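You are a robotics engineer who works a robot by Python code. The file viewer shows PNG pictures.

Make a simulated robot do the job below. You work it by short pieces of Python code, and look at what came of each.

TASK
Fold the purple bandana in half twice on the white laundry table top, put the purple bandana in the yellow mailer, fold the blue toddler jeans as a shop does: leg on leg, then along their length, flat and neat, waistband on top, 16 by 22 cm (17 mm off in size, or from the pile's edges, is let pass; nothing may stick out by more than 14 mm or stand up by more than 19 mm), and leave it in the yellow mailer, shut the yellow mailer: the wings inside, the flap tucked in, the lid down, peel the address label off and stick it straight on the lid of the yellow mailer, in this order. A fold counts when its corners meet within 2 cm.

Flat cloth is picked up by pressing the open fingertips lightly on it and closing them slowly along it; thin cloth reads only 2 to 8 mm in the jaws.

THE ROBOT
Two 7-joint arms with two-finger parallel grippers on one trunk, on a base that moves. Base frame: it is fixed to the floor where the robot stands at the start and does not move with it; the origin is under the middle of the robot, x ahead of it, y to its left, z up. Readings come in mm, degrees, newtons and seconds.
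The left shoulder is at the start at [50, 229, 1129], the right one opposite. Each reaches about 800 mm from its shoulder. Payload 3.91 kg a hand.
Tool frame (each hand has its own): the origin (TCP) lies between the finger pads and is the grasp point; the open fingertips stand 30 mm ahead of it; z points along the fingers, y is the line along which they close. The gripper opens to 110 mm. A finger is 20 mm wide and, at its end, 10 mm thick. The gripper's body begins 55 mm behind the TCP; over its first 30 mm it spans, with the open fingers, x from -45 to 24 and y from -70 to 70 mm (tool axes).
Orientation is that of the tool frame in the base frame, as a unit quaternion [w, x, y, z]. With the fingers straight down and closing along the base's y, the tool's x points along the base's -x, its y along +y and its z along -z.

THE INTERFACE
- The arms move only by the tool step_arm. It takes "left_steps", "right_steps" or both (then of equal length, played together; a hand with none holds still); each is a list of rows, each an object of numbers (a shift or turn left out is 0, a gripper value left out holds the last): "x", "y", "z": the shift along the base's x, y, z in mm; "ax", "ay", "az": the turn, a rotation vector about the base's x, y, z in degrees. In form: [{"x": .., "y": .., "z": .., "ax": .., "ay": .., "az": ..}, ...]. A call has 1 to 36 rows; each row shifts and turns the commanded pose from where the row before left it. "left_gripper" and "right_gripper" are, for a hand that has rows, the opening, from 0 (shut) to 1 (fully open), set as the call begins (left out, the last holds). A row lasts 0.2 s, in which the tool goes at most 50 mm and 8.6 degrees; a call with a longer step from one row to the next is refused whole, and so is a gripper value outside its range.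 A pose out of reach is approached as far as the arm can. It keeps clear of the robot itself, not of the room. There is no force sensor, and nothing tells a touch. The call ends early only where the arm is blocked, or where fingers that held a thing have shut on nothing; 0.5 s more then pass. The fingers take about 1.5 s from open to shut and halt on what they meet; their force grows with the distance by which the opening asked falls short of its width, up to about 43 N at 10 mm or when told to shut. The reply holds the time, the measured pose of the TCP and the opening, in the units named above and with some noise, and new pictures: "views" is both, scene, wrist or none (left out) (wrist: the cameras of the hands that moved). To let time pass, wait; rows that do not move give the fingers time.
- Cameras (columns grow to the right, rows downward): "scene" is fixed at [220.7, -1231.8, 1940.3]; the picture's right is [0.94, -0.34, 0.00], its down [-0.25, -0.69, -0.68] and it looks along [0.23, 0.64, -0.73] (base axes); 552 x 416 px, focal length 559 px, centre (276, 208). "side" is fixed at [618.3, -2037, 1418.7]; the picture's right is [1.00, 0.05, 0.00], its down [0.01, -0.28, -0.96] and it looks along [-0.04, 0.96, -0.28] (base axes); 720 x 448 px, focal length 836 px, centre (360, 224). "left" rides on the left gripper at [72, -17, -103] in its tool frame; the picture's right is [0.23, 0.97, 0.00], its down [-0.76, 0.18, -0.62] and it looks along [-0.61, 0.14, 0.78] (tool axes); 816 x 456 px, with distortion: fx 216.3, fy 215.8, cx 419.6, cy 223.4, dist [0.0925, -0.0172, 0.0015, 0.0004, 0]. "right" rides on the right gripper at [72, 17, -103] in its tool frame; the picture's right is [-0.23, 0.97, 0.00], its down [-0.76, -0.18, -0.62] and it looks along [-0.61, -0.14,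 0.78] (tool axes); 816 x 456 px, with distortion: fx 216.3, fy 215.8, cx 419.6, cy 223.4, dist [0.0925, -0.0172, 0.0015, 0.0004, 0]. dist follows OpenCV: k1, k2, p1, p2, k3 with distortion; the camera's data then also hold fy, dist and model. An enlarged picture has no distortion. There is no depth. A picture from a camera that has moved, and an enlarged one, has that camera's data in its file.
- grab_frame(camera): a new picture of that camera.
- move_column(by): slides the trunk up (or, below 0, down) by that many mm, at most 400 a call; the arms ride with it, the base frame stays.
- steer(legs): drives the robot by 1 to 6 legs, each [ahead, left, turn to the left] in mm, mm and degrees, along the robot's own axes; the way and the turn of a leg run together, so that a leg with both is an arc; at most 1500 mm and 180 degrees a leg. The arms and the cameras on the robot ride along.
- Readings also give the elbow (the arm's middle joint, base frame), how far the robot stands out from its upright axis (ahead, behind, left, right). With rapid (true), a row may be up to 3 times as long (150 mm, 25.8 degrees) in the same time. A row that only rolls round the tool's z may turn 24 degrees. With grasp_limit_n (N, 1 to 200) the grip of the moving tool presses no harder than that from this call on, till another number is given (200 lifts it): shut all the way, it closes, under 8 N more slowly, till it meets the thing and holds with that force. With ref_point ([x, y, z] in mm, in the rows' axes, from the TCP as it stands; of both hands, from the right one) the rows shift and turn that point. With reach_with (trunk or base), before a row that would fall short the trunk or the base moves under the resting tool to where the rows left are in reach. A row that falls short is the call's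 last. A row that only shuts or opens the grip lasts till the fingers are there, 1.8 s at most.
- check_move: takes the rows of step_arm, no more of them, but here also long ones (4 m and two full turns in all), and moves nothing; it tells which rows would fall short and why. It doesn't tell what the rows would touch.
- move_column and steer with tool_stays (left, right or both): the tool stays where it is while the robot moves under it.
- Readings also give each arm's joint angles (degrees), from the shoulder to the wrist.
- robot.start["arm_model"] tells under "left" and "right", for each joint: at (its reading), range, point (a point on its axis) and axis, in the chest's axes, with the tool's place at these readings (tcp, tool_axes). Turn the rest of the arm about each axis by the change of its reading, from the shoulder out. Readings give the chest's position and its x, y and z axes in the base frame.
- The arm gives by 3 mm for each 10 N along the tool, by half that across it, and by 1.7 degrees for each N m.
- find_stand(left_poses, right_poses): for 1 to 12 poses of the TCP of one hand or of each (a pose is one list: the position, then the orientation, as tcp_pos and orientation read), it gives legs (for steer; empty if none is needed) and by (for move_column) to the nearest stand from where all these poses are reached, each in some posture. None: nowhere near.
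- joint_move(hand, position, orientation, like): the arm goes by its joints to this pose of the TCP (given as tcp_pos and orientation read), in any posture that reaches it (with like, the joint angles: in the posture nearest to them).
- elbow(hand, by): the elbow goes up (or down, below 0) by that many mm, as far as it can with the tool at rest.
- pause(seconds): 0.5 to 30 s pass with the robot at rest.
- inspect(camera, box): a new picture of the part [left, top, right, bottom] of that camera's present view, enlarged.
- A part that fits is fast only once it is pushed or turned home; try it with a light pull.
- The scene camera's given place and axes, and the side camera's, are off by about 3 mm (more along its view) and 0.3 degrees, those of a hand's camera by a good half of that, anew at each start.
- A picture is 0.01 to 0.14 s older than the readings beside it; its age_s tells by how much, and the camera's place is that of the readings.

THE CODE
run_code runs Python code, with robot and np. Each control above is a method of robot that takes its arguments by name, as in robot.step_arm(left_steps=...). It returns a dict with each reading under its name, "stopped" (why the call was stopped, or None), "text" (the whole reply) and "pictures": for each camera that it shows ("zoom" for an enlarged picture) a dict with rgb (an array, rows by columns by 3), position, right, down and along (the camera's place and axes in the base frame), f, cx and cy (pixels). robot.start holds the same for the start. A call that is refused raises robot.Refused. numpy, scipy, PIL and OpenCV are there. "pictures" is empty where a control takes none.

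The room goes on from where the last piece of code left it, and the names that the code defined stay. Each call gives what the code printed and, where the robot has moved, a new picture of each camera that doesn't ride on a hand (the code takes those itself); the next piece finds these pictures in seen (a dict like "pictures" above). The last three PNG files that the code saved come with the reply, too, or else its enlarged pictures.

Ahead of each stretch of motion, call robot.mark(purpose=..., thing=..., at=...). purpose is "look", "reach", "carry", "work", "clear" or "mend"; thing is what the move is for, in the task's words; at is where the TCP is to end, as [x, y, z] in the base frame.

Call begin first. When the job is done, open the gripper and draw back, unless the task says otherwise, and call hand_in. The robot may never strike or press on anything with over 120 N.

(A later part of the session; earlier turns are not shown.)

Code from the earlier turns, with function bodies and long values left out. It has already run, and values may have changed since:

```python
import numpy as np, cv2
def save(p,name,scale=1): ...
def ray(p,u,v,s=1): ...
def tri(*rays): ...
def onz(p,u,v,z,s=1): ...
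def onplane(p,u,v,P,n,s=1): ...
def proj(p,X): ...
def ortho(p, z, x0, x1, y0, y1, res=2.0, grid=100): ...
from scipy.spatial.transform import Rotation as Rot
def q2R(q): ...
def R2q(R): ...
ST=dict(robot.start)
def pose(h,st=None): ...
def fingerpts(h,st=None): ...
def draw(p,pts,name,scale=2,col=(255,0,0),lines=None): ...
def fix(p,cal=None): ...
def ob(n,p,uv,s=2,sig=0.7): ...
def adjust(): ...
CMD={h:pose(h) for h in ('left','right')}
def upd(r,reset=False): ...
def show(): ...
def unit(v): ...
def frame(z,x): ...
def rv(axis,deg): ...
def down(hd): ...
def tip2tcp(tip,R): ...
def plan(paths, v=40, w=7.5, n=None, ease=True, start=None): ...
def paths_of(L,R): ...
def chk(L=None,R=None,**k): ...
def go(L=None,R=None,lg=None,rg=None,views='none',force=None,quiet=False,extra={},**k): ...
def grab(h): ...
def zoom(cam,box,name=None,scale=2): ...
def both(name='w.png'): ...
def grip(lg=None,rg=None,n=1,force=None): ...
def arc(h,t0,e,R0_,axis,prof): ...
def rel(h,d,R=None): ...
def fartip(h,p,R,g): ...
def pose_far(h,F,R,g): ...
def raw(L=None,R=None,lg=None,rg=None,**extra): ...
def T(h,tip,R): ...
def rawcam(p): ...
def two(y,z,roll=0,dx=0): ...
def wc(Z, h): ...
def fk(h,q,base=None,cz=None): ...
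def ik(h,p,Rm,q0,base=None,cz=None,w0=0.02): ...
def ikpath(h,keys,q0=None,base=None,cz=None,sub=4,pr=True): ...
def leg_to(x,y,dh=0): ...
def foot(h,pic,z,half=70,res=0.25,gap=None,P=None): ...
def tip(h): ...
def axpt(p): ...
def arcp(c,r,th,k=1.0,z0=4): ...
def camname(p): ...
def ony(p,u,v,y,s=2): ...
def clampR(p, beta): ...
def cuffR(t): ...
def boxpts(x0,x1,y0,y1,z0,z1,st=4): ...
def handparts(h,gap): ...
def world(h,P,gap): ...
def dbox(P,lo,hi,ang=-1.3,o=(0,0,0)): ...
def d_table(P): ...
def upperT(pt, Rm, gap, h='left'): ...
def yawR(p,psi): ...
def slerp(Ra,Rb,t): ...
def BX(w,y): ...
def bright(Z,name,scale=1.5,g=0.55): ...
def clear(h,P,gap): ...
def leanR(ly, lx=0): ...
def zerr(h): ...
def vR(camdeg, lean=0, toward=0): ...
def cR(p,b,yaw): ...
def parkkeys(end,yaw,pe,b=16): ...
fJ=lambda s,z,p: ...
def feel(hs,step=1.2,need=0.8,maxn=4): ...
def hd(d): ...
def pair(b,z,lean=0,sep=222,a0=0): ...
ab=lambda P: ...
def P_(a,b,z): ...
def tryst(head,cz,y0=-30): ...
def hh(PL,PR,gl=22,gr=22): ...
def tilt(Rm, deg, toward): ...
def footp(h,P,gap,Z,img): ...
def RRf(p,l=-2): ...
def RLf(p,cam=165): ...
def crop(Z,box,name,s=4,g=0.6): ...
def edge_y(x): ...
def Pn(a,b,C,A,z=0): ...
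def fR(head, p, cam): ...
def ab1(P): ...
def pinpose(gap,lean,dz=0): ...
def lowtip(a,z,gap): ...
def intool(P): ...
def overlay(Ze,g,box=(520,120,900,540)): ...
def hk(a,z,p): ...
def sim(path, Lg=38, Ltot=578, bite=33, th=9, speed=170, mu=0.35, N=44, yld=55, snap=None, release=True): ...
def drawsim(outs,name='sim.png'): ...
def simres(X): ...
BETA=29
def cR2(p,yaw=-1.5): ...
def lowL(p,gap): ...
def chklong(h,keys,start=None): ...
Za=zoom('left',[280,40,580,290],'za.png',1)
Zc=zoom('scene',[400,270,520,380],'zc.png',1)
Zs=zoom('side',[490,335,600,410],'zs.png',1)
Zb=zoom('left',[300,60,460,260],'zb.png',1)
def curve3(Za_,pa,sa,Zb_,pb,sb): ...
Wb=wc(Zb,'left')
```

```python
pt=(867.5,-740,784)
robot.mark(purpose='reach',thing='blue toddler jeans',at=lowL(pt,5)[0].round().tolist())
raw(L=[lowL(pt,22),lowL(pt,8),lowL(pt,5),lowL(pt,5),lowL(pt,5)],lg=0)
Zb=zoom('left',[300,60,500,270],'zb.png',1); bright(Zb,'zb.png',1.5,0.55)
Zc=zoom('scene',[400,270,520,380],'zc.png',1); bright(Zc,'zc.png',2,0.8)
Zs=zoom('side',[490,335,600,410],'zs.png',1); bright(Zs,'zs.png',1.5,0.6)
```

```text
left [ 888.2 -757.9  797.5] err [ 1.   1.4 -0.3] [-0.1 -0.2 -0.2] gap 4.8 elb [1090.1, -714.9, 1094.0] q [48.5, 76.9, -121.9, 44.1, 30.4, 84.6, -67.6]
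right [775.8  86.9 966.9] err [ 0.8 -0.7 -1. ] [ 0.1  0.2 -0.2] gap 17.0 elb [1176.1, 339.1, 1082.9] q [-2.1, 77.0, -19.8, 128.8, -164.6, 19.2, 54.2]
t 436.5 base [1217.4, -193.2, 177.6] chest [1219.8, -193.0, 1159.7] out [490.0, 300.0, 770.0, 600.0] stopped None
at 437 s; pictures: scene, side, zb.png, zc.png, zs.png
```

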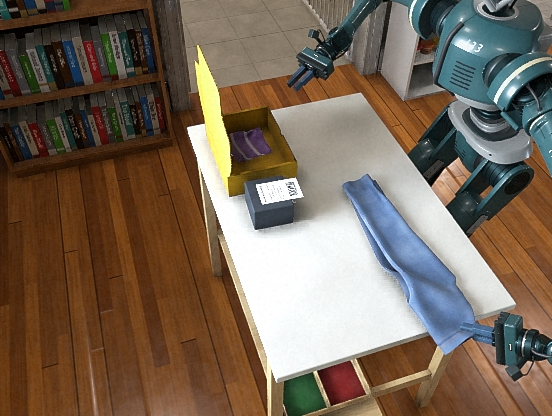

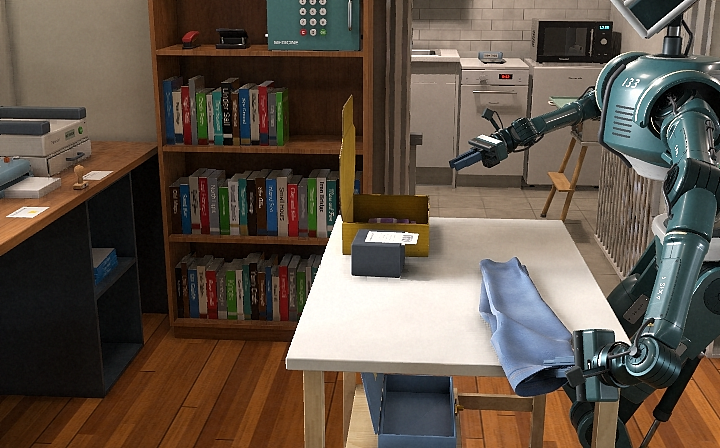

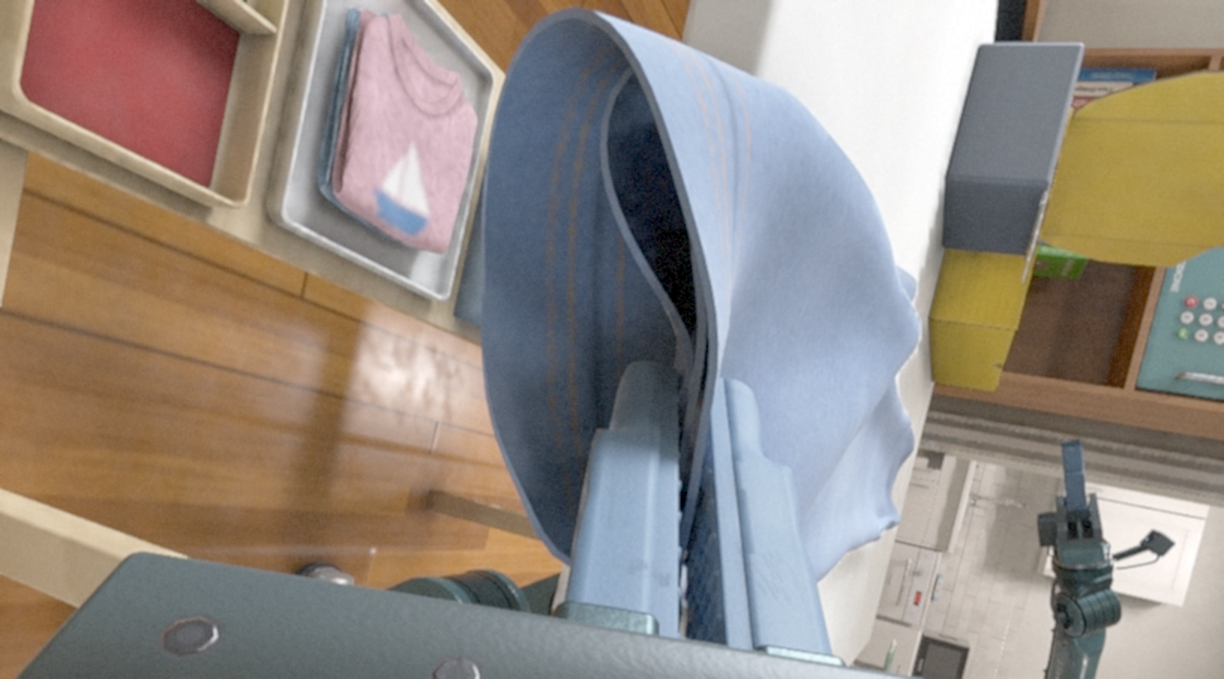

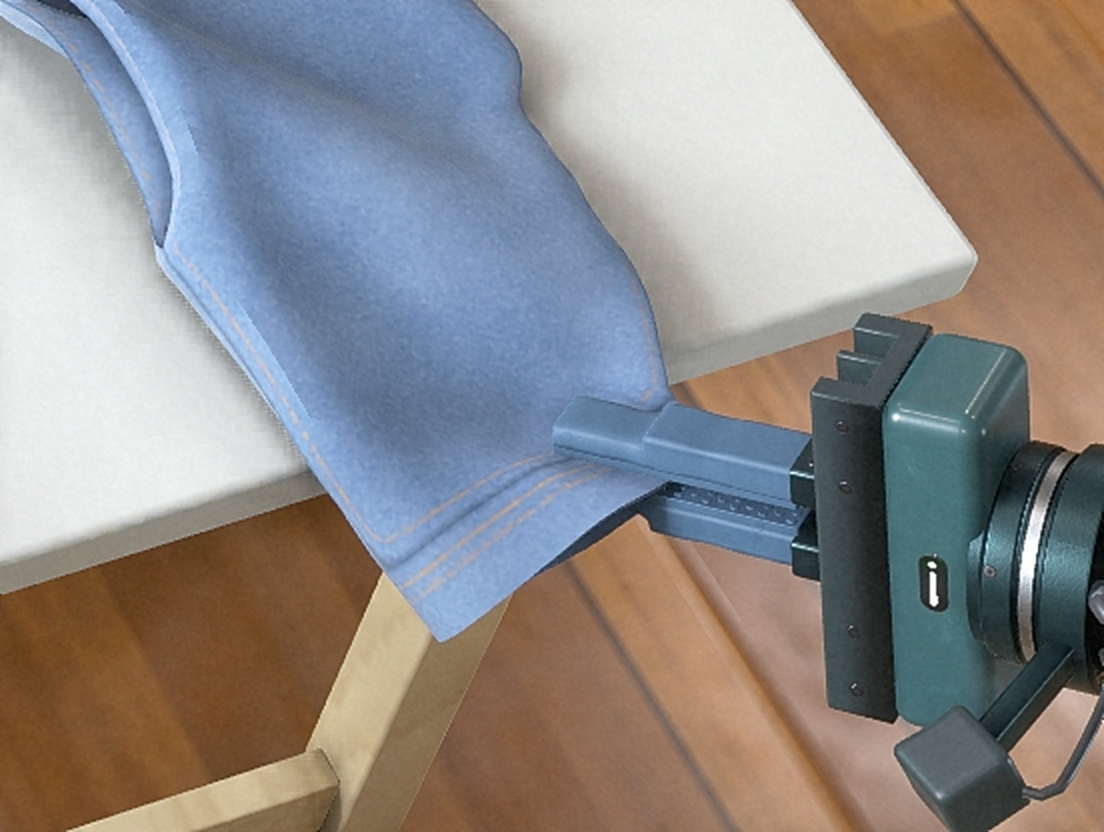

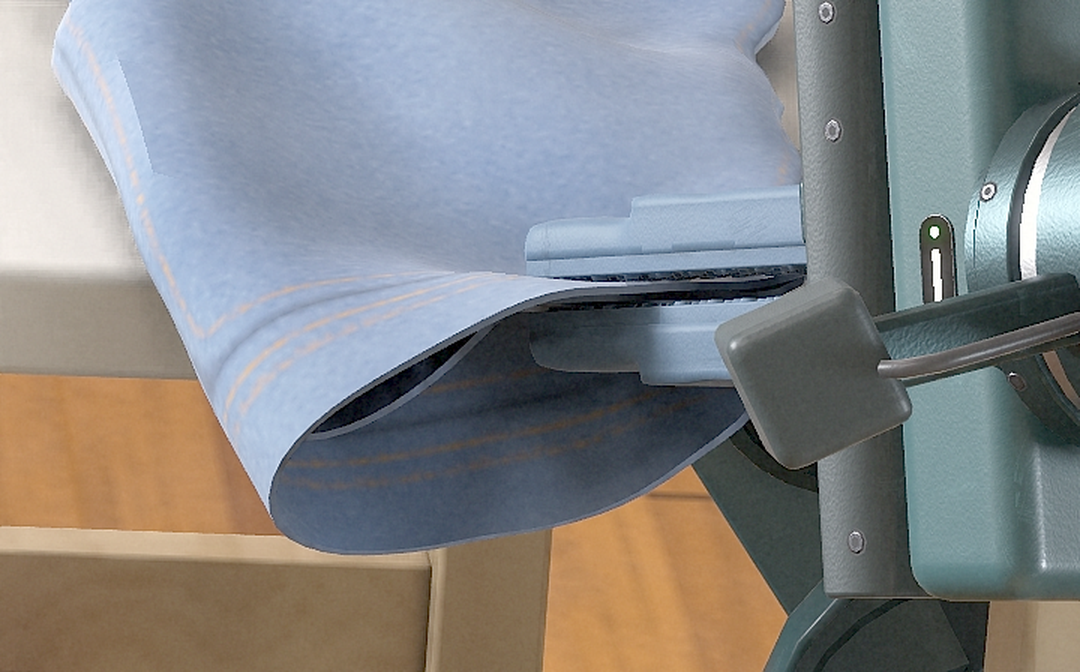

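```python
def LK(x,y,z,p,yw=-1.5): return T('left',np.array([x,y,z],float),cR(p,BETA,yw))
kl=[LK(866,-728,830,36,6),LK(861,-680,915,45,6),LK(850,-580,1035,46,6),LK(838,-460,1160,42,6),LK(827,-350,1275,34,6),LK(818,-285,1350,26,5),LK(800,-245,1415,20,3)]
r=chk(L=kl,v=190,w=40)
if 'every row' in r['text']:
    robot.mark(purpose='carry',thing='blue toddler jeans',at=kl[-1][0].round().tolist())
    go(L=kl,v=190,w=40)
    Zs=zoom('side',[400,0,600,280],'zs.png',1); bright(Zs,'zs.png',1.8,0.8)
    b=grab('right'); bright(b,'r.png',1.5,0.7)
```

```text
18 rows: every row is in reach
left [ 819.1 -266.8 1422.8] err [ 0.4  1.  -0.5] [-0.3 -0.2 -0.1] gap 4.8 elb [1138.0, -607.0, 1406.0] q [0.2, 140.3, 38.6, 104.7, -1.8, 32.9, 50.4]
right [775.6  86.7 966.8] err [ 0.6 -0.9 -1.1] [ 0.2  0.  -0.2] gap 17.0 elb [1175.7, 339.0, 1081.9] q [-2.2, 77.0, -19.7, 128.9, -164.6, 19.2, 54.2]
t 440.8 base [1217.4, -193.2, 177.6] chest [1219.6, -193.2, 1159.6] out [490.0, 300.0, 490.0, 600.0] stopped None
at 441 s; pictures: scene, side, zs.png, r.png
```

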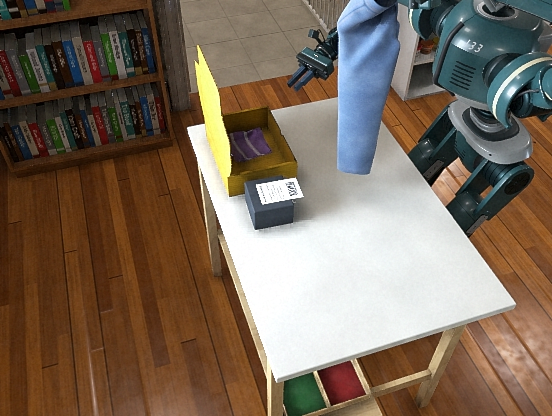

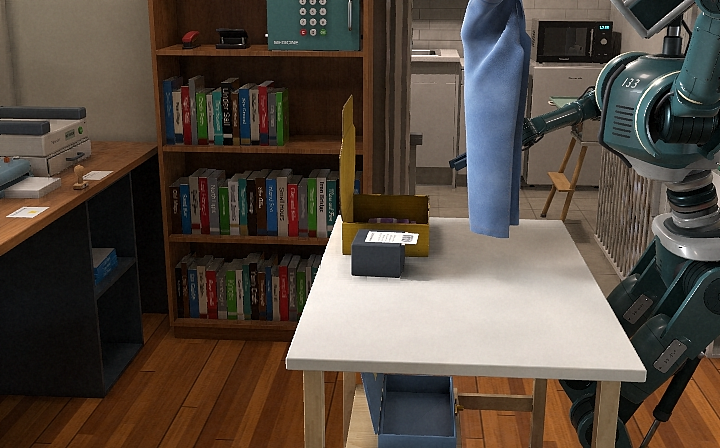

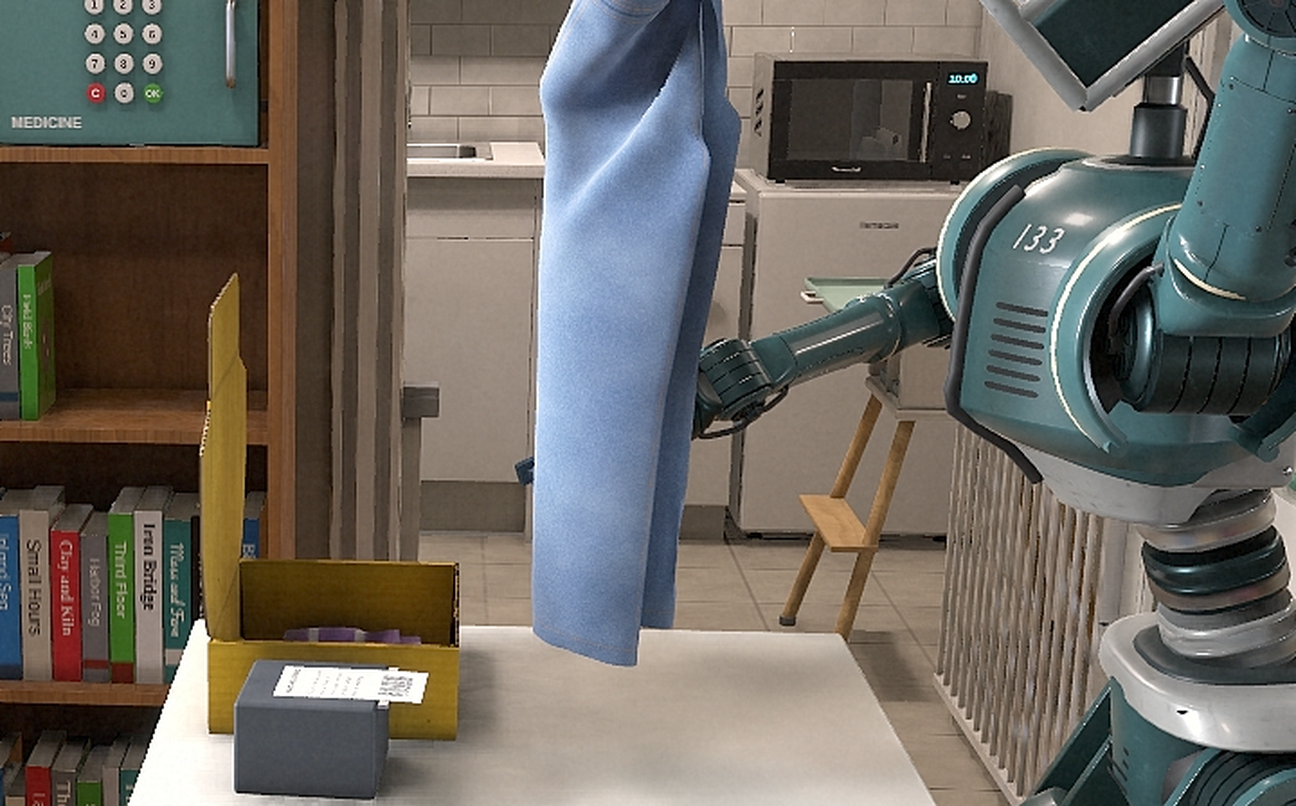

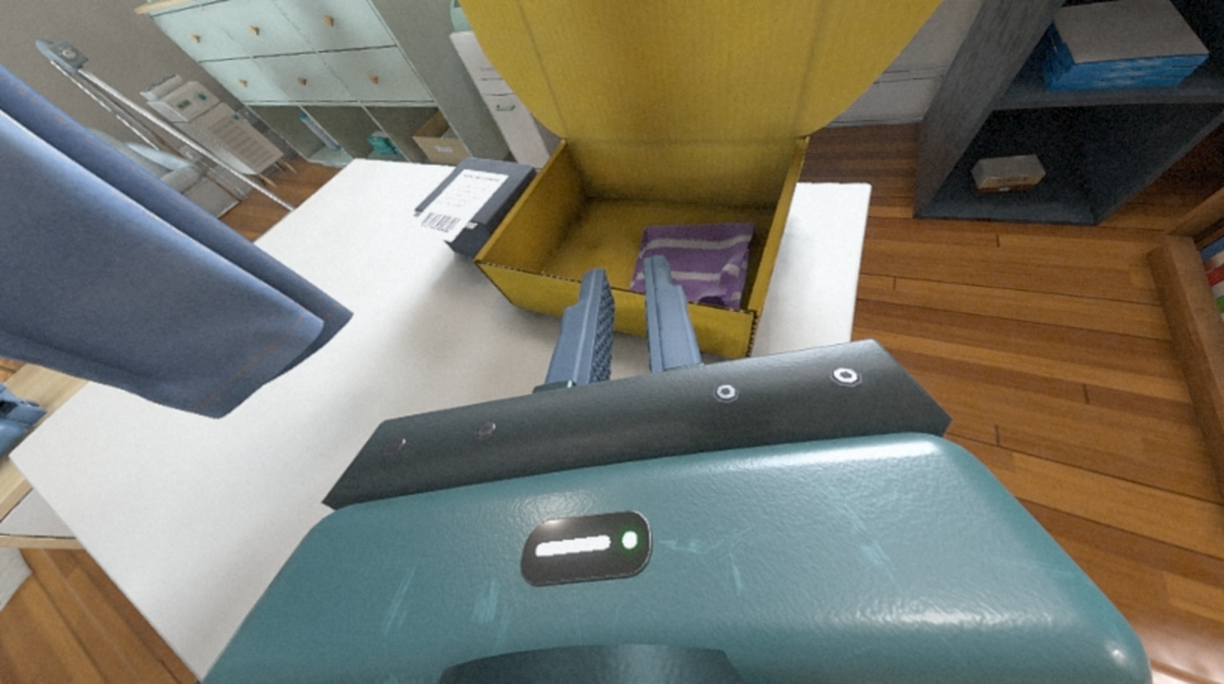

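```python
Zc=zoom('scene',[320,0,420,190],'zc.png',1); bright(Zc,'zc.png',2.2,0.8)
Zb=zoom('left',[200,0,620,300],'zb.png',1); bright(Zb,'zb.png',1.5,0.6)
Zr=zoom('right',[0,0,300,330],'zr.png',1); bright(Zr,'zr.png',1.8,0.6)
b=fix(b); b['hand']='right'; Wr=wc(b,'right')
print('lower in',tri(ray(Zs,534,632,1.8),ray(Wr,353,314,1.5)))
print('upper out',tri(ray(Zs,673,627,1.8),ray(Wr,220,417,1.5)))
print(tip('left'))
```

```text
lower in (array([ 758.9, -184.8,  882. ]), [15.2, 15.2])
upper out (array([ 861.5, -188.6,  893.7]), [8.6, 8.6])
[ 800.47235716 -244.07060903 1414.32988357]
at 445 s; pictures: zc.png, zb.png, zr.png
```

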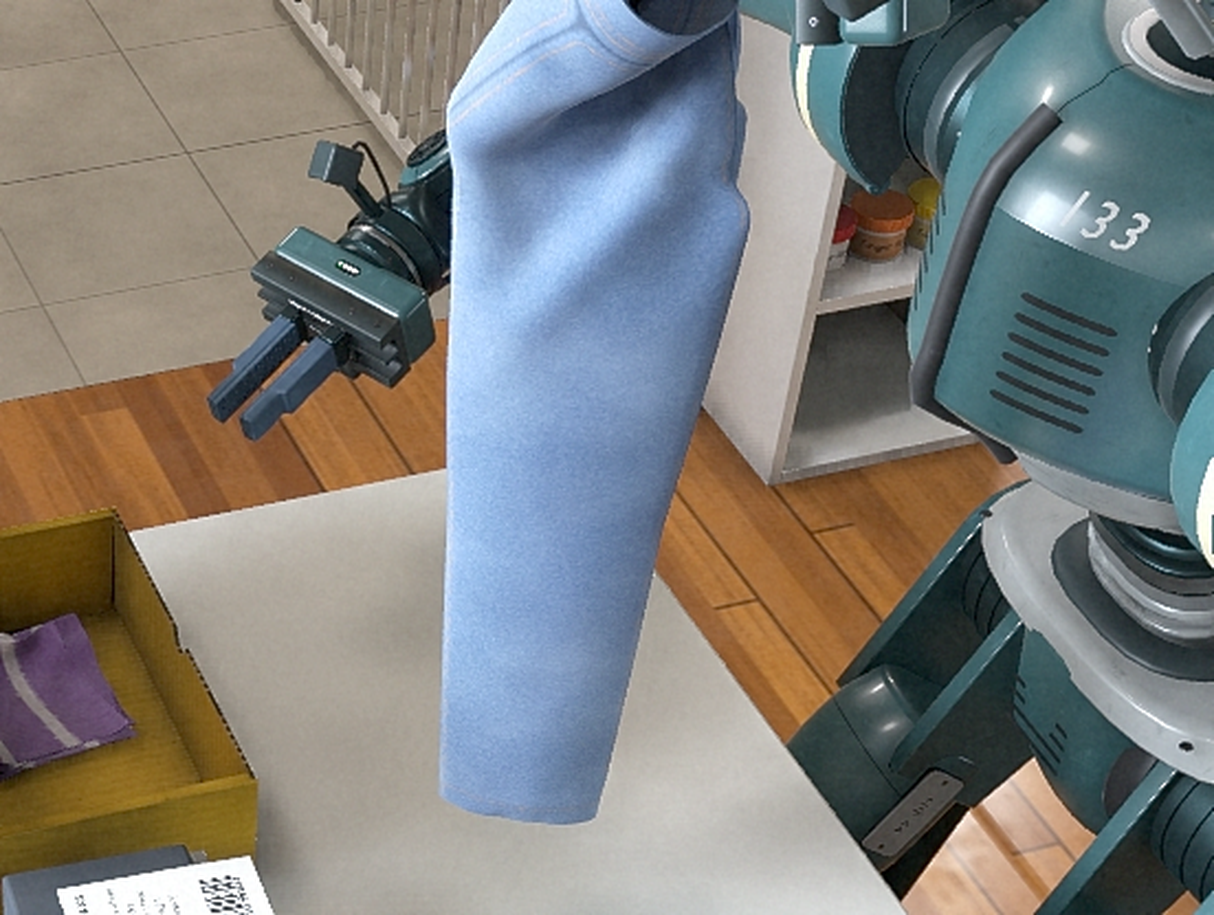

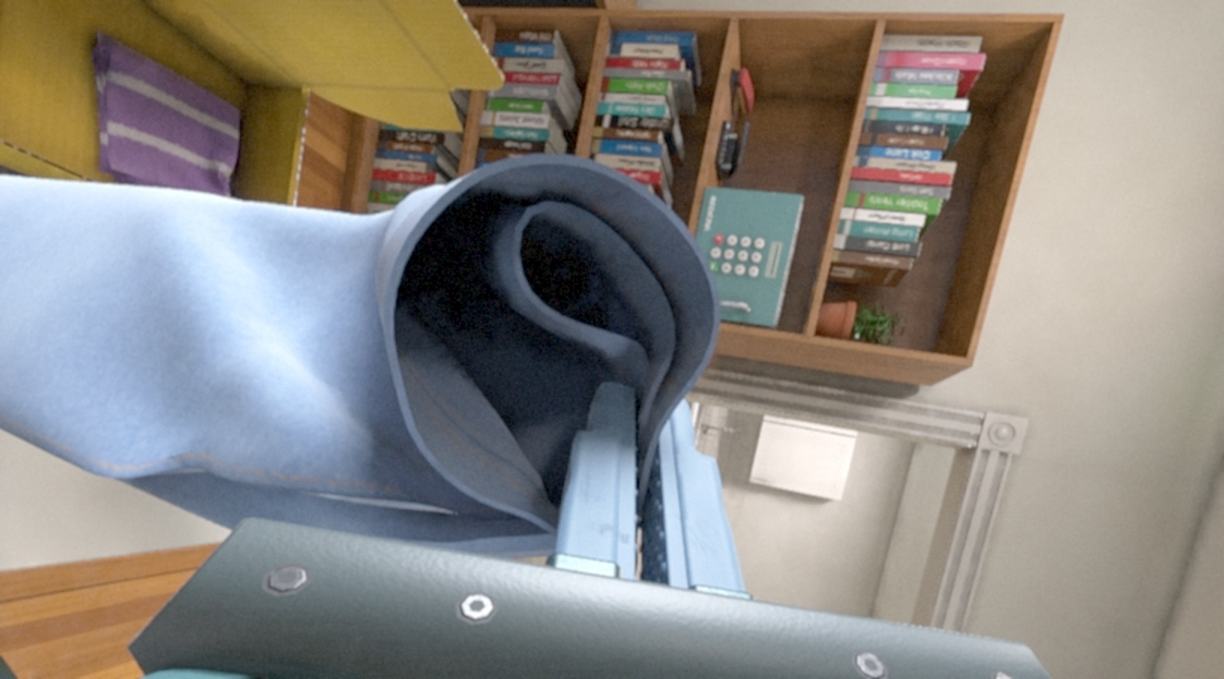

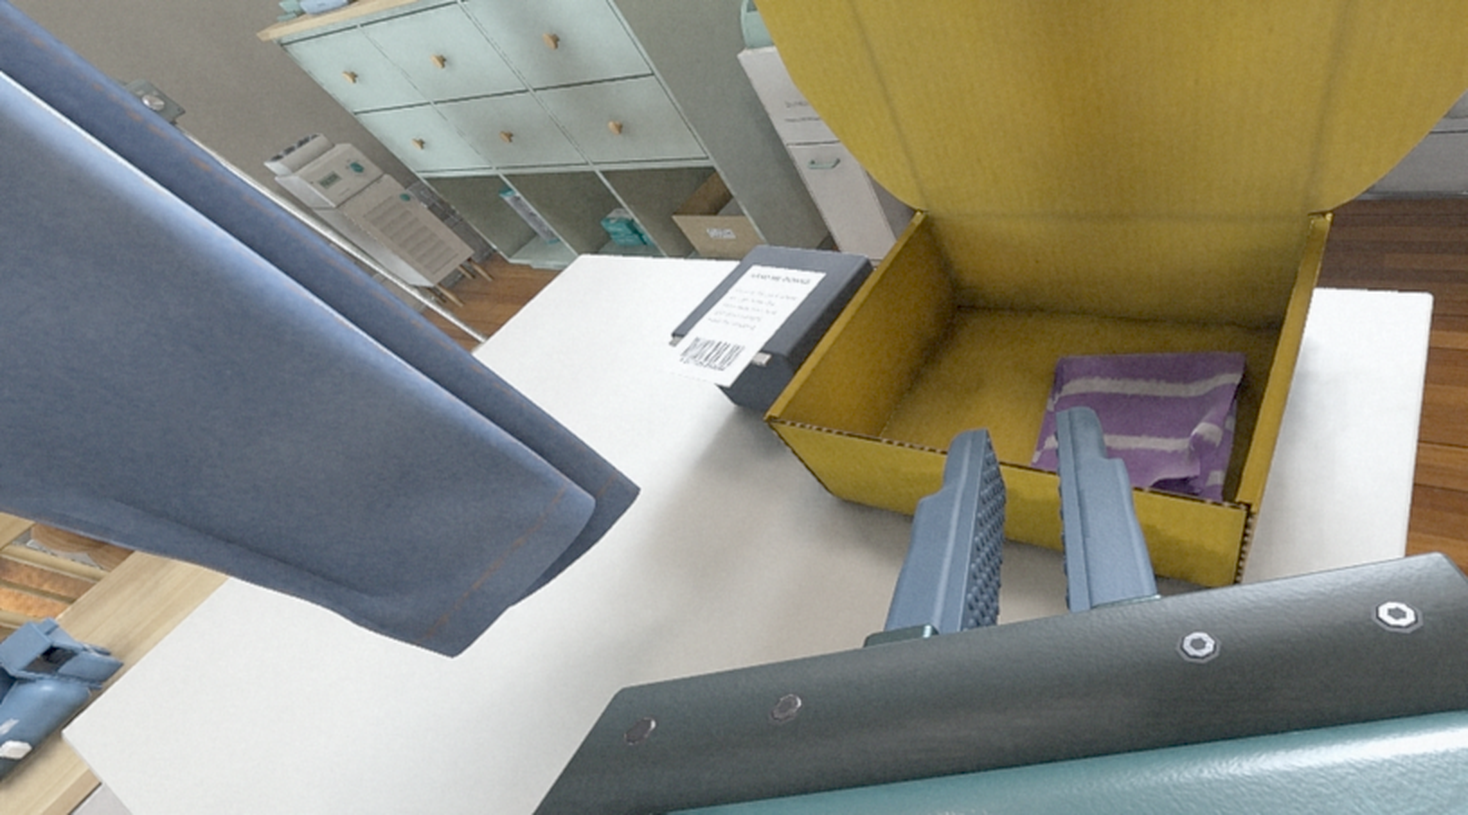

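```python
upd(robot.pause(seconds=2.0))
Zs=zoom('side',[440,120,560,260],'zs.png',1); bright(Zs,'zs.png',1.8,0.7)
Zc=zoom('scene',[320,110,400,190],'zc.png',1); bright(Zc,'zc.png',1.8,0.7)
Zr=zoom('right',[60,120,280,310],'zr.png',1); bright(Zr,'zr.png',1.6,0.5)
```

```text
at 450 s; pictures: scene, side, zs.png, zc.png, zr.png
```

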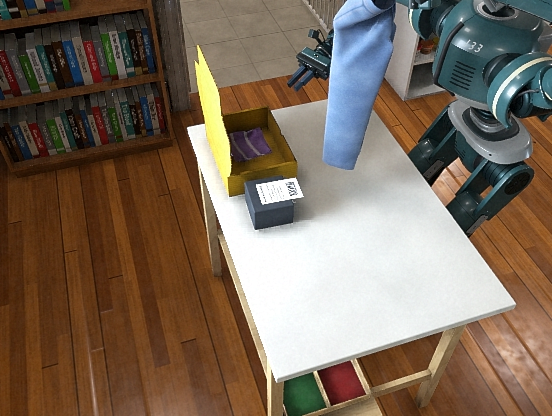

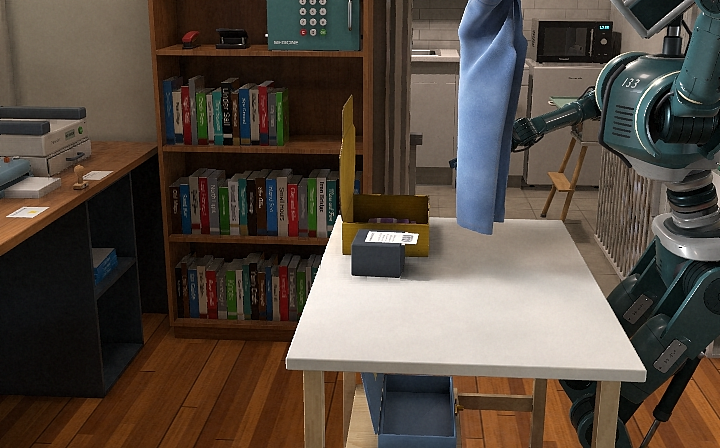

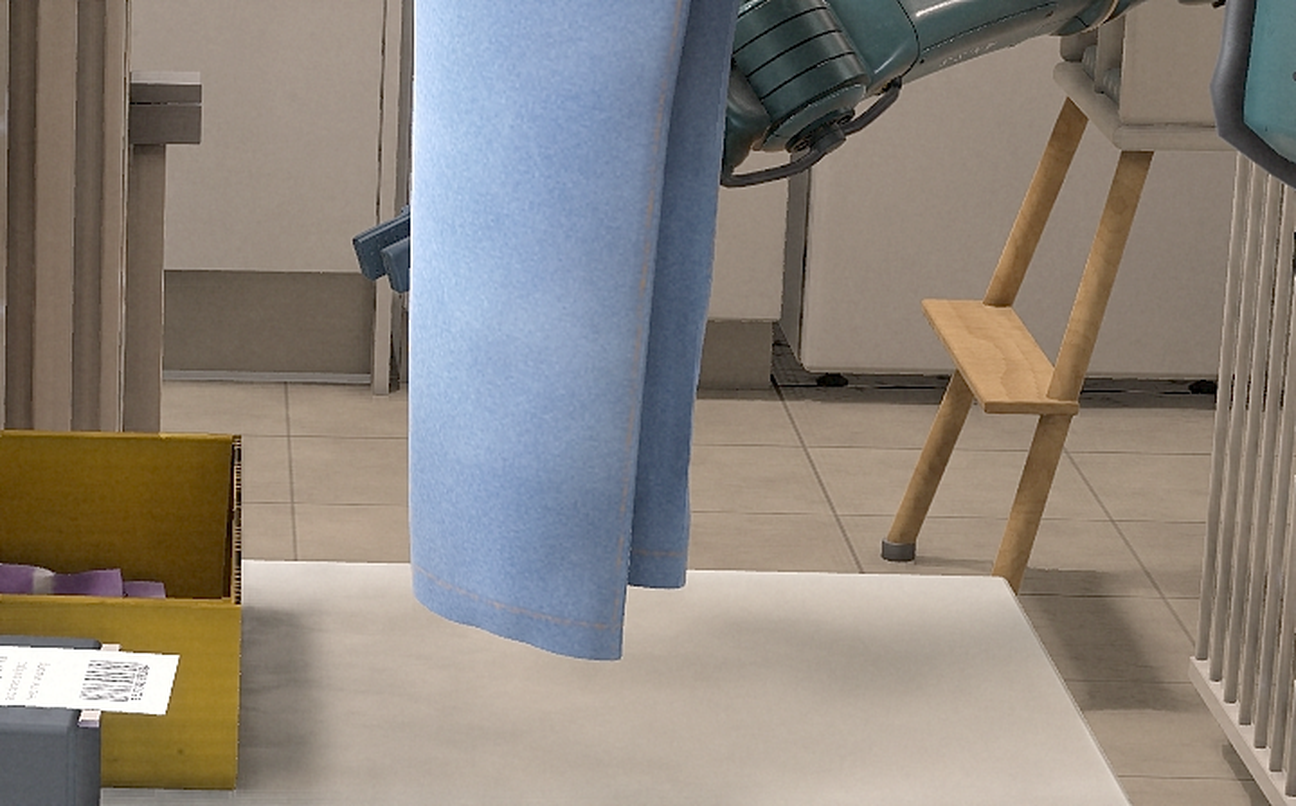

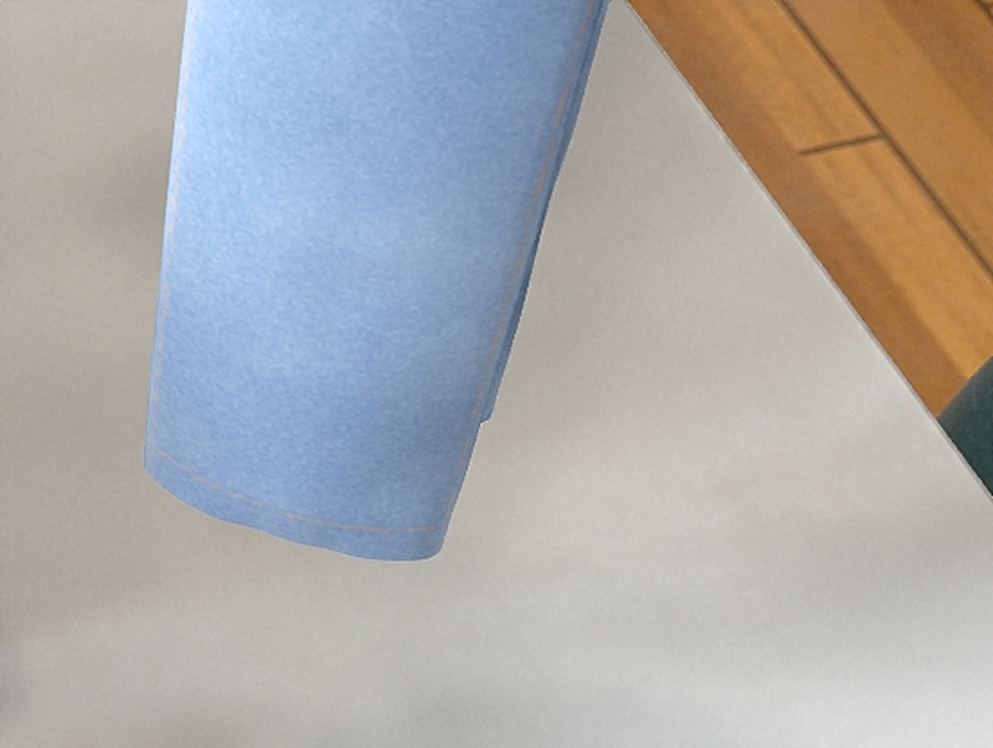

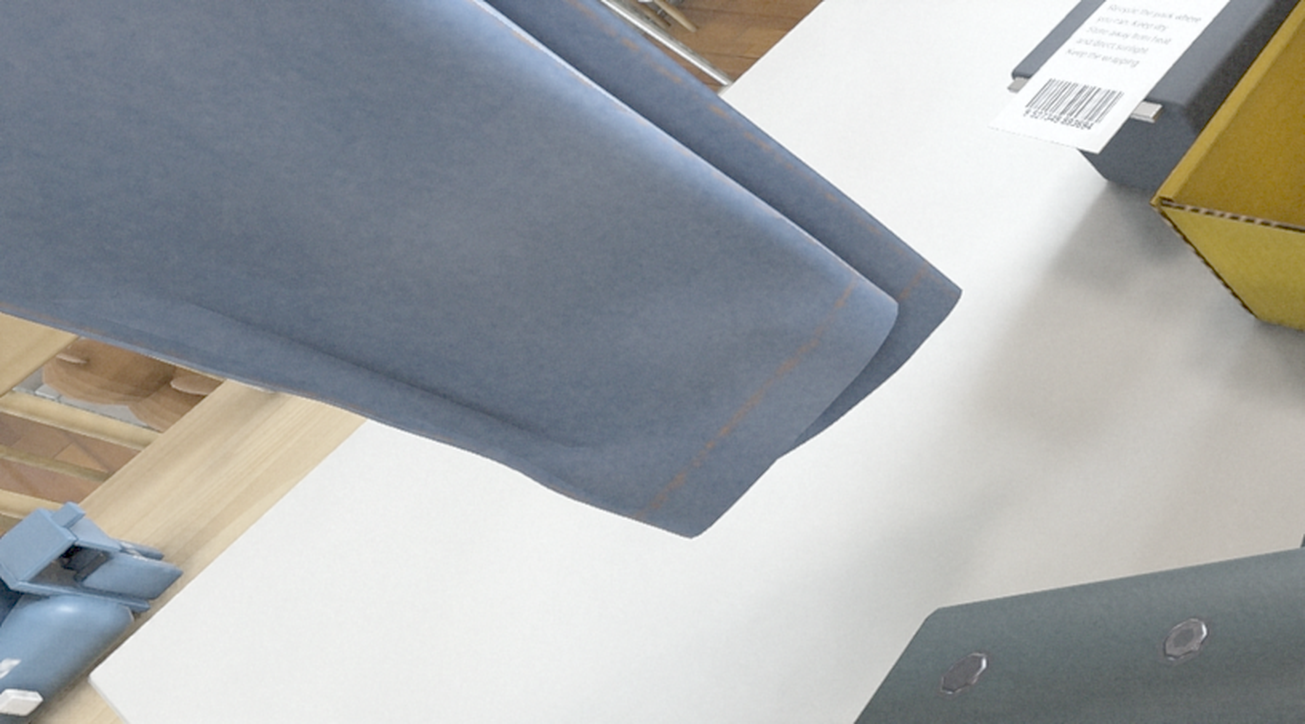

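```python
S_=fix(seen['side']); C_=fix(seen['scene'])
crop(S_,(440,190,530,250),'a.png',10,0.8); crop(C_,(310,130,380,185),'b.png',10,0.8)
print(tri(ray(Zs,413,598,1.8),ray(Zc,145,468,1.8)),tri(ray(Zs,622,658,1.8),ray(Zc,440,553,1.8)),tri(ray(Zs,686,586,1.8),ray(Zc,491,419,1.8)))
Wr=wc(Zr,'right')
print(tri(ray(Zs,413,598,1.8),ray(Wr,962,291,1.6)),tri(ray(Zs,686,586,1.8),ray(Wr,692,538,1.6)))
print(tri(ray(Zc,145,468,1.8),ray(Wr,962,291,1.6)),tri(ray(Zc,491,419,1.8),ray(Wr,692,538,1.6)))
```

```text
(array([ 752.5, -172. ,  869.5]), [1.6, 1.6]) (array([ 828.4, -226.6,  860.9]), [4.2, 4.2]) (array([ 855.8, -198.5,  882.6]), [3.8, 3.8])
(array([ 749.2, -172.5,  871.7]), [4.7, 4.7]) (array([ 853.6, -189.5,  880.9]), [6.7, 6.7])
(array([ 746.8, -174.7,  871.9]), [2.8, 2.8]) (array([ 850.6, -196.1,  877.2]), [3.6, 3.6])
at 450 s; pictures: a.png, b.png
```

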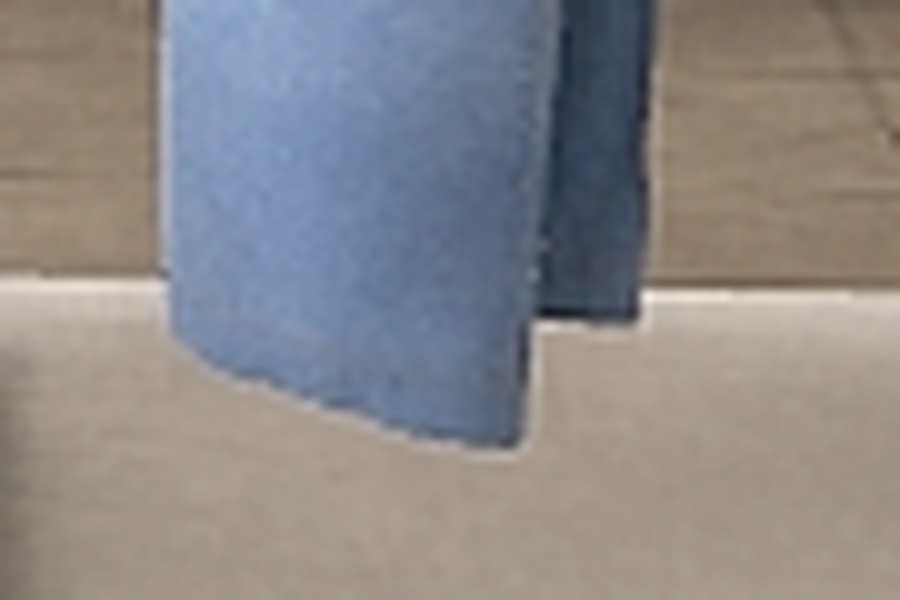

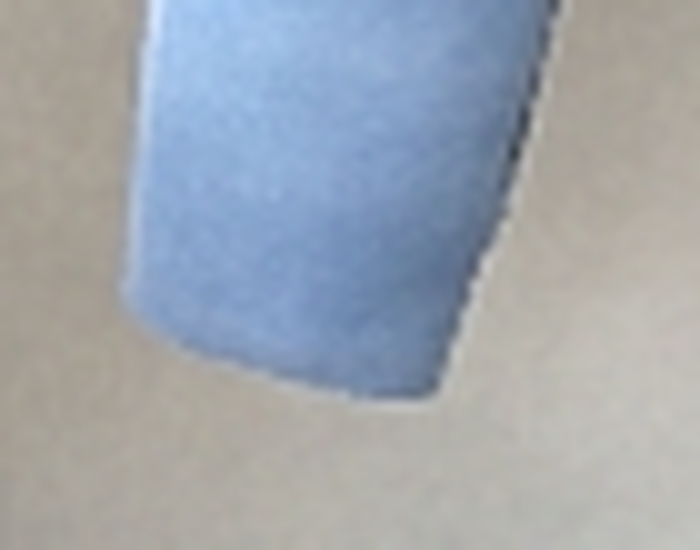

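```python
def swing(n=24,row=205,c0=400,c1=560):
    out=[]
    for i in range(n):
        r=robot.grab_frame(camera='side'); p=r['pictures']['side']; im=np.asarray(p['rgb']).astype(float)[row-2:row+3,c0:c1].mean(0)
        m=np.nonzero(im[:,2]-im[:,0]>22)[0]
        out.append((round(r['time']-p['age_s'],2),int(m.min()+c0) if len(m) else -1,int(m.max()+c0) if len(m) else -1))
    return out
sw=swing(30); print(sw)
```

```text
Traceback (most recent call last):
  File "code267", line 8, in <module>
    sw=swing(30); print(sw)
  File "code267", line 6, in swing
    out.append((round(r['time']-p['age_s'],2),int(m.min()+c0) if len(m) else -1,int(m.max()+c0) if len(m) else -1))
                      ~^^^^^^^^
KeyError: 'time'
at 450 s; pictures: none, as the robot has not moved
```

```python
r=robot.grab_frame(camera='side'); print(list(r.keys()), r['text'][:300])
import re
def tnow(r):
    for k in r:
        if k.lower().startswith('t') and isinstance(r[k],(int,float)): return r[k]
def swing(n=24,row=205,c0=400,c1=560):
    out=[]
    for i in range(n):
        r=robot.grab_frame(camera='side'); p=r['pictures']['side']; im=np.asarray(p['rgb']).astype(float)[row-2:row+3,c0:c1].mean(0)
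        m=np.nonzero(im[:,2]-im[:,0]>22)[0]; t=tnow(r)
        out.append((None if t is None else round(t-p['age_s'],2),int(m.min()+c0) if len(m) else -1,int(m.max()+c0) if len(m) else -1))
    return out
sw=swing(20); print(sw)
```

```text
['stopped', 'text', 'taken', 'pictures'] taken
[(None, 457, 502), (None, 457, 502), (None, 457, 502), (None, 457, 502), (None, 457, 502), (None, 457, 502), (None, 457, 502), (None, 457, 502), (None, 457, 502), (None, 457, 502), (None, 457, 502), (None, 457, 502), (None, 457, 502), (None, 457, 502), (None, 457, 502), (None, 457, 502), (None, 457, 502), (None, 457, 502), (None, 457, 502), (None, 457, 502)]
at 450 s; pictures: none, as the robot has not moved
```

```python
def edges(row=205,c0=400,c1=560):
    p=robot.grab_frame(camera='side')['pictures']['side']; im=np.asarray(p['rgb']).astype(float)[row-2:row+3,c0:c1].mean(0)
    m=np.nonzero(im[:,2]-im[:,0]>22)[0]; return int(m.min()+c0),int(m.max()+c0)
for i in range(4):
    r=upd(robot.pause(seconds=0.5)); print([ (k,v) for k,v in r.items() if 'time' in k or k=='t'],edges())
```

```text
[('time', 450.9)] (462, 508)
[('time', 451.5)] (470, 517)
[('time', 452.1)] (467, 513)
[('time', 452.7)] (459, 505)
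at 453 s; pictures: scene, side
```

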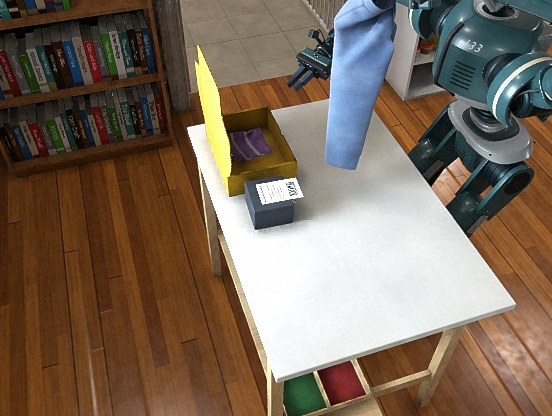

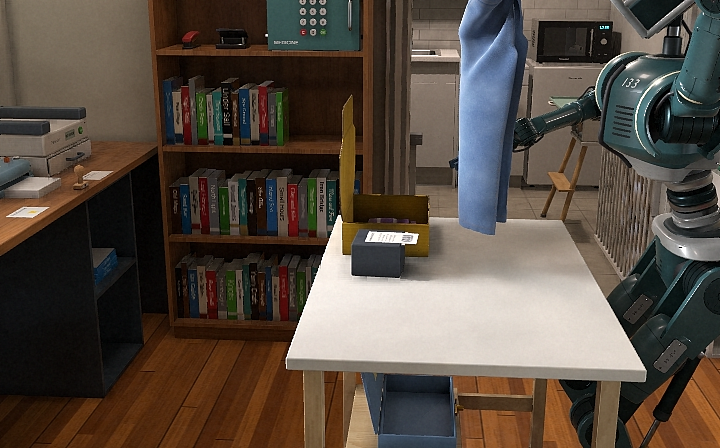

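```python
kl=[LK(790,-232,1428,20,5),LK(715,-135,1436,20,20),LK(645,-48,1432,20,33),LK(622,-20,1405,20,36),LK(622,-20,1362,20,36)]
r=chk(L=kl,v=85,w=30)
r2=chklong('left',kl+[LK(620,-60,1300,22,34),LK(612,-130,1225,25,30),LK(600,0,1100,30,20),LK(590,85,1005,32,12),LK(580,0,890,52,4),LK(575,-70,825,68,-1.5)])
if 'every row' in r['text']:
    robot.mark(purpose='carry',thing='blue toddler jeans',at=kl[-1][0].round().tolist())
    go(L=kl,v=85,w=30)
    Zr=zoom('right',[280,0,600,260],'zr.png',1); bright(Zr,'zr.png',1.5,0.55)
    Zc=zoom('scene',[200,0,330,200],'zc.png',1); bright(Zc,'zc.png',2.2,0.7)
    Zs=zoom('side',[320,0,480,270],'zs.png',1); bright(Zs,'zs.png',2,0.7)
```

```text
9 rows: left hand would fall short: row 4, 5, 6, 7 (row 4: joint 2 at its end (1 is at the shoulder); short by 45.0 mm and 5.0 degrees; another posture of the arm reaches the last pose; with reach_with the robot looks for a place from which the rows are in reach)
left hand would fall short: row 2, 3, 4, 5, 6, 7, 8, 9, 10, 11 (row 2: joint 2 at its end (1 is at the shoulder); short by 38.0 mm and 4.0 degrees; another posture of the arm reaches the last pose; with reach_with the robot looks for a place from which the rows are in reach)
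at 453 s; pictures: scene, side
```

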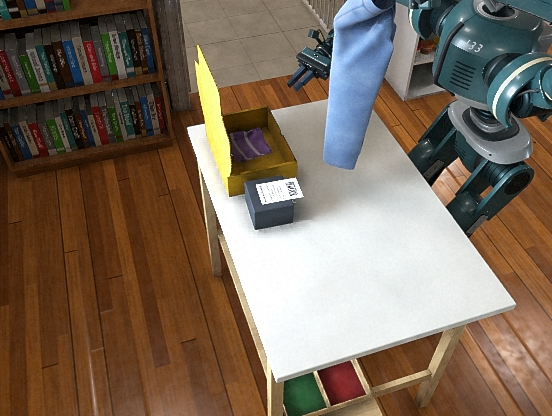

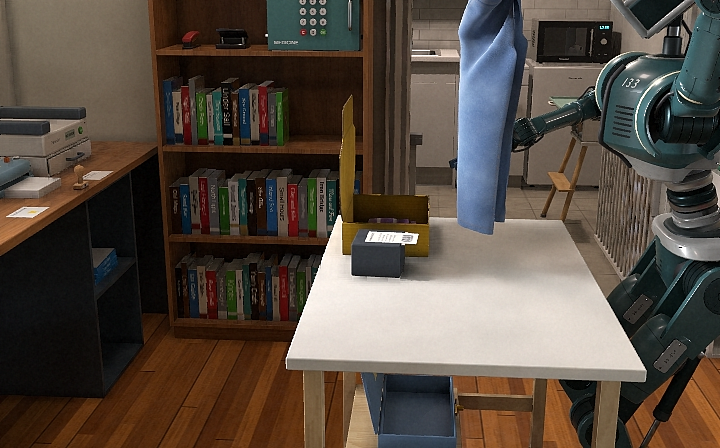

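```python
q=np.array(ST['left_joint angles']); P0,R0_,pts_=fk('left',q); print(np.round(pts_)); 
sh,el,wr=pts_[1],pts_[3],pts_[5]; print(np.linalg.norm(el-sh),np.linalg.norm(wr-el))
def okpath(h,keys):
    p0,R0_=CMD[h]; rows=[]
    for p,Rm in keys:
        rows.append(dict(zip(('x','y','z','ax','ay','az'),map(float,np.r_[p-p0,Rot.from_matrix(Rm@R0_.T).as_rotvec(degrees=True)])))); p0,R0_=p,Rm
    return robot.check_move(**{h+'_steps':rows})['text']
tail=[LK(715,-135,1425,20,20),LK(622,-20,1405,20,36),LK(612,-130,1225,25,30),LK(590,70,1005,32,12)]
res=[]
for (x,y,z,p,yw) in [(860,-450,1340,10,3),(880,-470,1330,5,3),(860,-520,1330,20,3),(900,-520,1350,0,0),(840,-460,1260,20,3),(800,-420,1330,0,-20),(850,-560,1300,30,3),(838,-460,1160,42,6),(800,-400,1250,10,-10)]:
    for mid in ([],[LK(760,-420,z,p,yw)]):
        t=okpath('left',[LK(x,y,z,p,yw)]+mid+tail); print((x,y,z,p,yw),len(mid),t[:110])
```

```text
[[1161. -356. 1160.]
 [1158. -420. 1160.]
 [1156. -480. 1231.]
 [1135. -608. 1406.]
 [1061. -555. 1441.]
 [ 913. -420. 1479.]
 [ 885. -376. 1463.]]
310.6709228185121 300.62332216912625
(860, -450, 1340, 10, 3) 0 every row is in reach
(860, -450, 1340, 10, 3) 1 every row is in reach
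(880, -470, 1330, 5, 3) 0 every row is in reach
(880, -470, 1330, 5, 3) 1 every row is in reach
(860, -520, 1330, 20, 3) 0 left hand would fall short: row 2, 3, 4, 5 (row 2: joint 2 at its end (1 is at the shoulder); short by 35.0 mm
(860, -520, 1330, 20, 3) 1 every row is in reach
(900, -520, 1350, 0, 0) 0 every row is in reach
(900, -520, 1350, 0, 0) 1 every row is in reach
(840, -460, 1260, 20, 3) 0 every row is in reach
(840, -460, 1260, 20, 3) 1 every row is in reach
(800, -420, 1330, 0, -20) 0 left hand would fall short: row 2, 3, 4, 5 (row 2: joint 2 at its end (1 is at the shoulder); short by 29.0 mm
(800, -420, 1330, 0, -20) 1 left hand would fall short: row 3, 4, 5, 6 (row 3: joint 2 at its end (1 is at the shoulder); short by 30.0 mm
(850, -560, 1300, 30, 3) 0 left hand would fall short: row 2, 3, 4, 5 (row 2: joint 2 at its end (1 is at the shoulder); short by 36.0 mm
(850, -560, 1300, 30, 3) 1 every row is in reach
(838, -460, 1160, 42, 6) 0 left hand would fall short: row 2, 3, 4, 5 (row 2: joint 2 at its end (1 is at the shoulder); short by 39.0 mm
(838, -460, 1160, 42, 6) 1 every row is in reach
(800, -400, 1250, 10, -10) 0 left hand would fall short: row 2, 3, 4, 5 (row 2: joint 2 at its end (1 is at the shoulder); short by 32.0 mm
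(800, -400, 1250, 10, -10) 1 left hand would fall short: row 3, 4, 5, 6 (row 3: joint 2 at its end (1 is at the shoulder); short by 33.0 mm
at 453 s; pictures: scene, side
```

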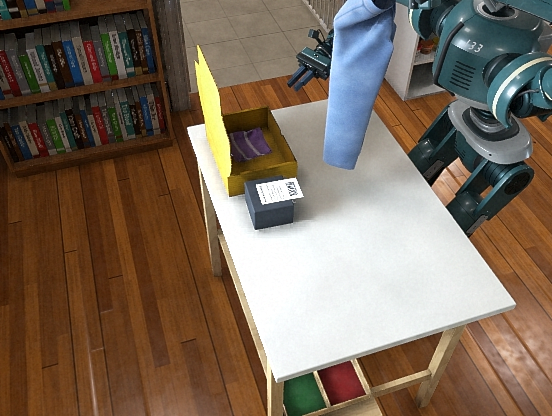

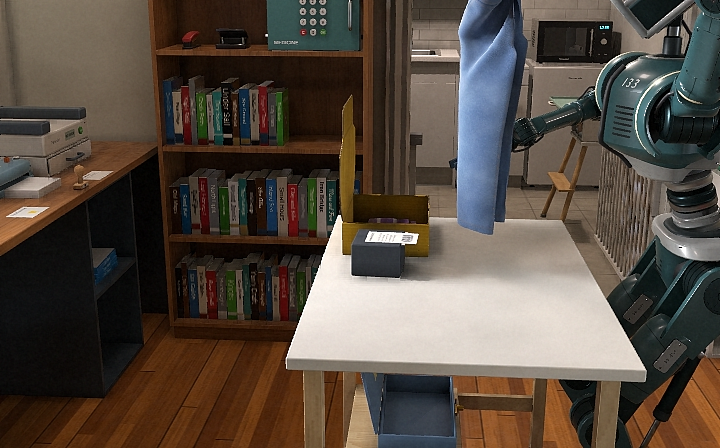

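```python
kl=[LK(825,-330,1385,16,3),LK(865,-455,1326,10,3)]
print(okpath('left',kl+[LK(790,-400,1380,22,3)]+tail))
r=chk(L=kl,v=80,w=30)
robot.mark(purpose='mend',thing='blue toddler jeans',at=kl[-1][0].round().tolist())
go(L=kl,v=80,w=30)
print(okpath('left',[LK(790,-400,1380,22,3)]+tail))
print(okpath('left',tail))
```

```text
every row is in reach
7 rows: every row is in reach
left [ 884.6 -478.7 1329.9] err [0.9 0.2 0. ] [ 0.1  0.2 -0.2] gap 4.8 elb [1230.0, -718.0, 1209.0] q [68.8, 109.7, -32.6, 118.4, -13.0, 51.8, 41.5]
right [775.7  86.9 966.8] err [ 0.7 -0.7 -1.1] [ 0.2  0.1 -0.3] gap 17.0 elb [1175.7, 339.0, 1081.9] q [-2.1, 77.0, -19.7, 128.9, -164.6, 19.2, 54.2]
t 455.2 base [1217.4, -193.2, 177.6] chest [1219.7, -193.0, 1159.4] out [490.0, 300.0, 590.0, 600.0] stopped None
every row is in reach
every row is in reach
at 455 s; pictures: scene, side
```

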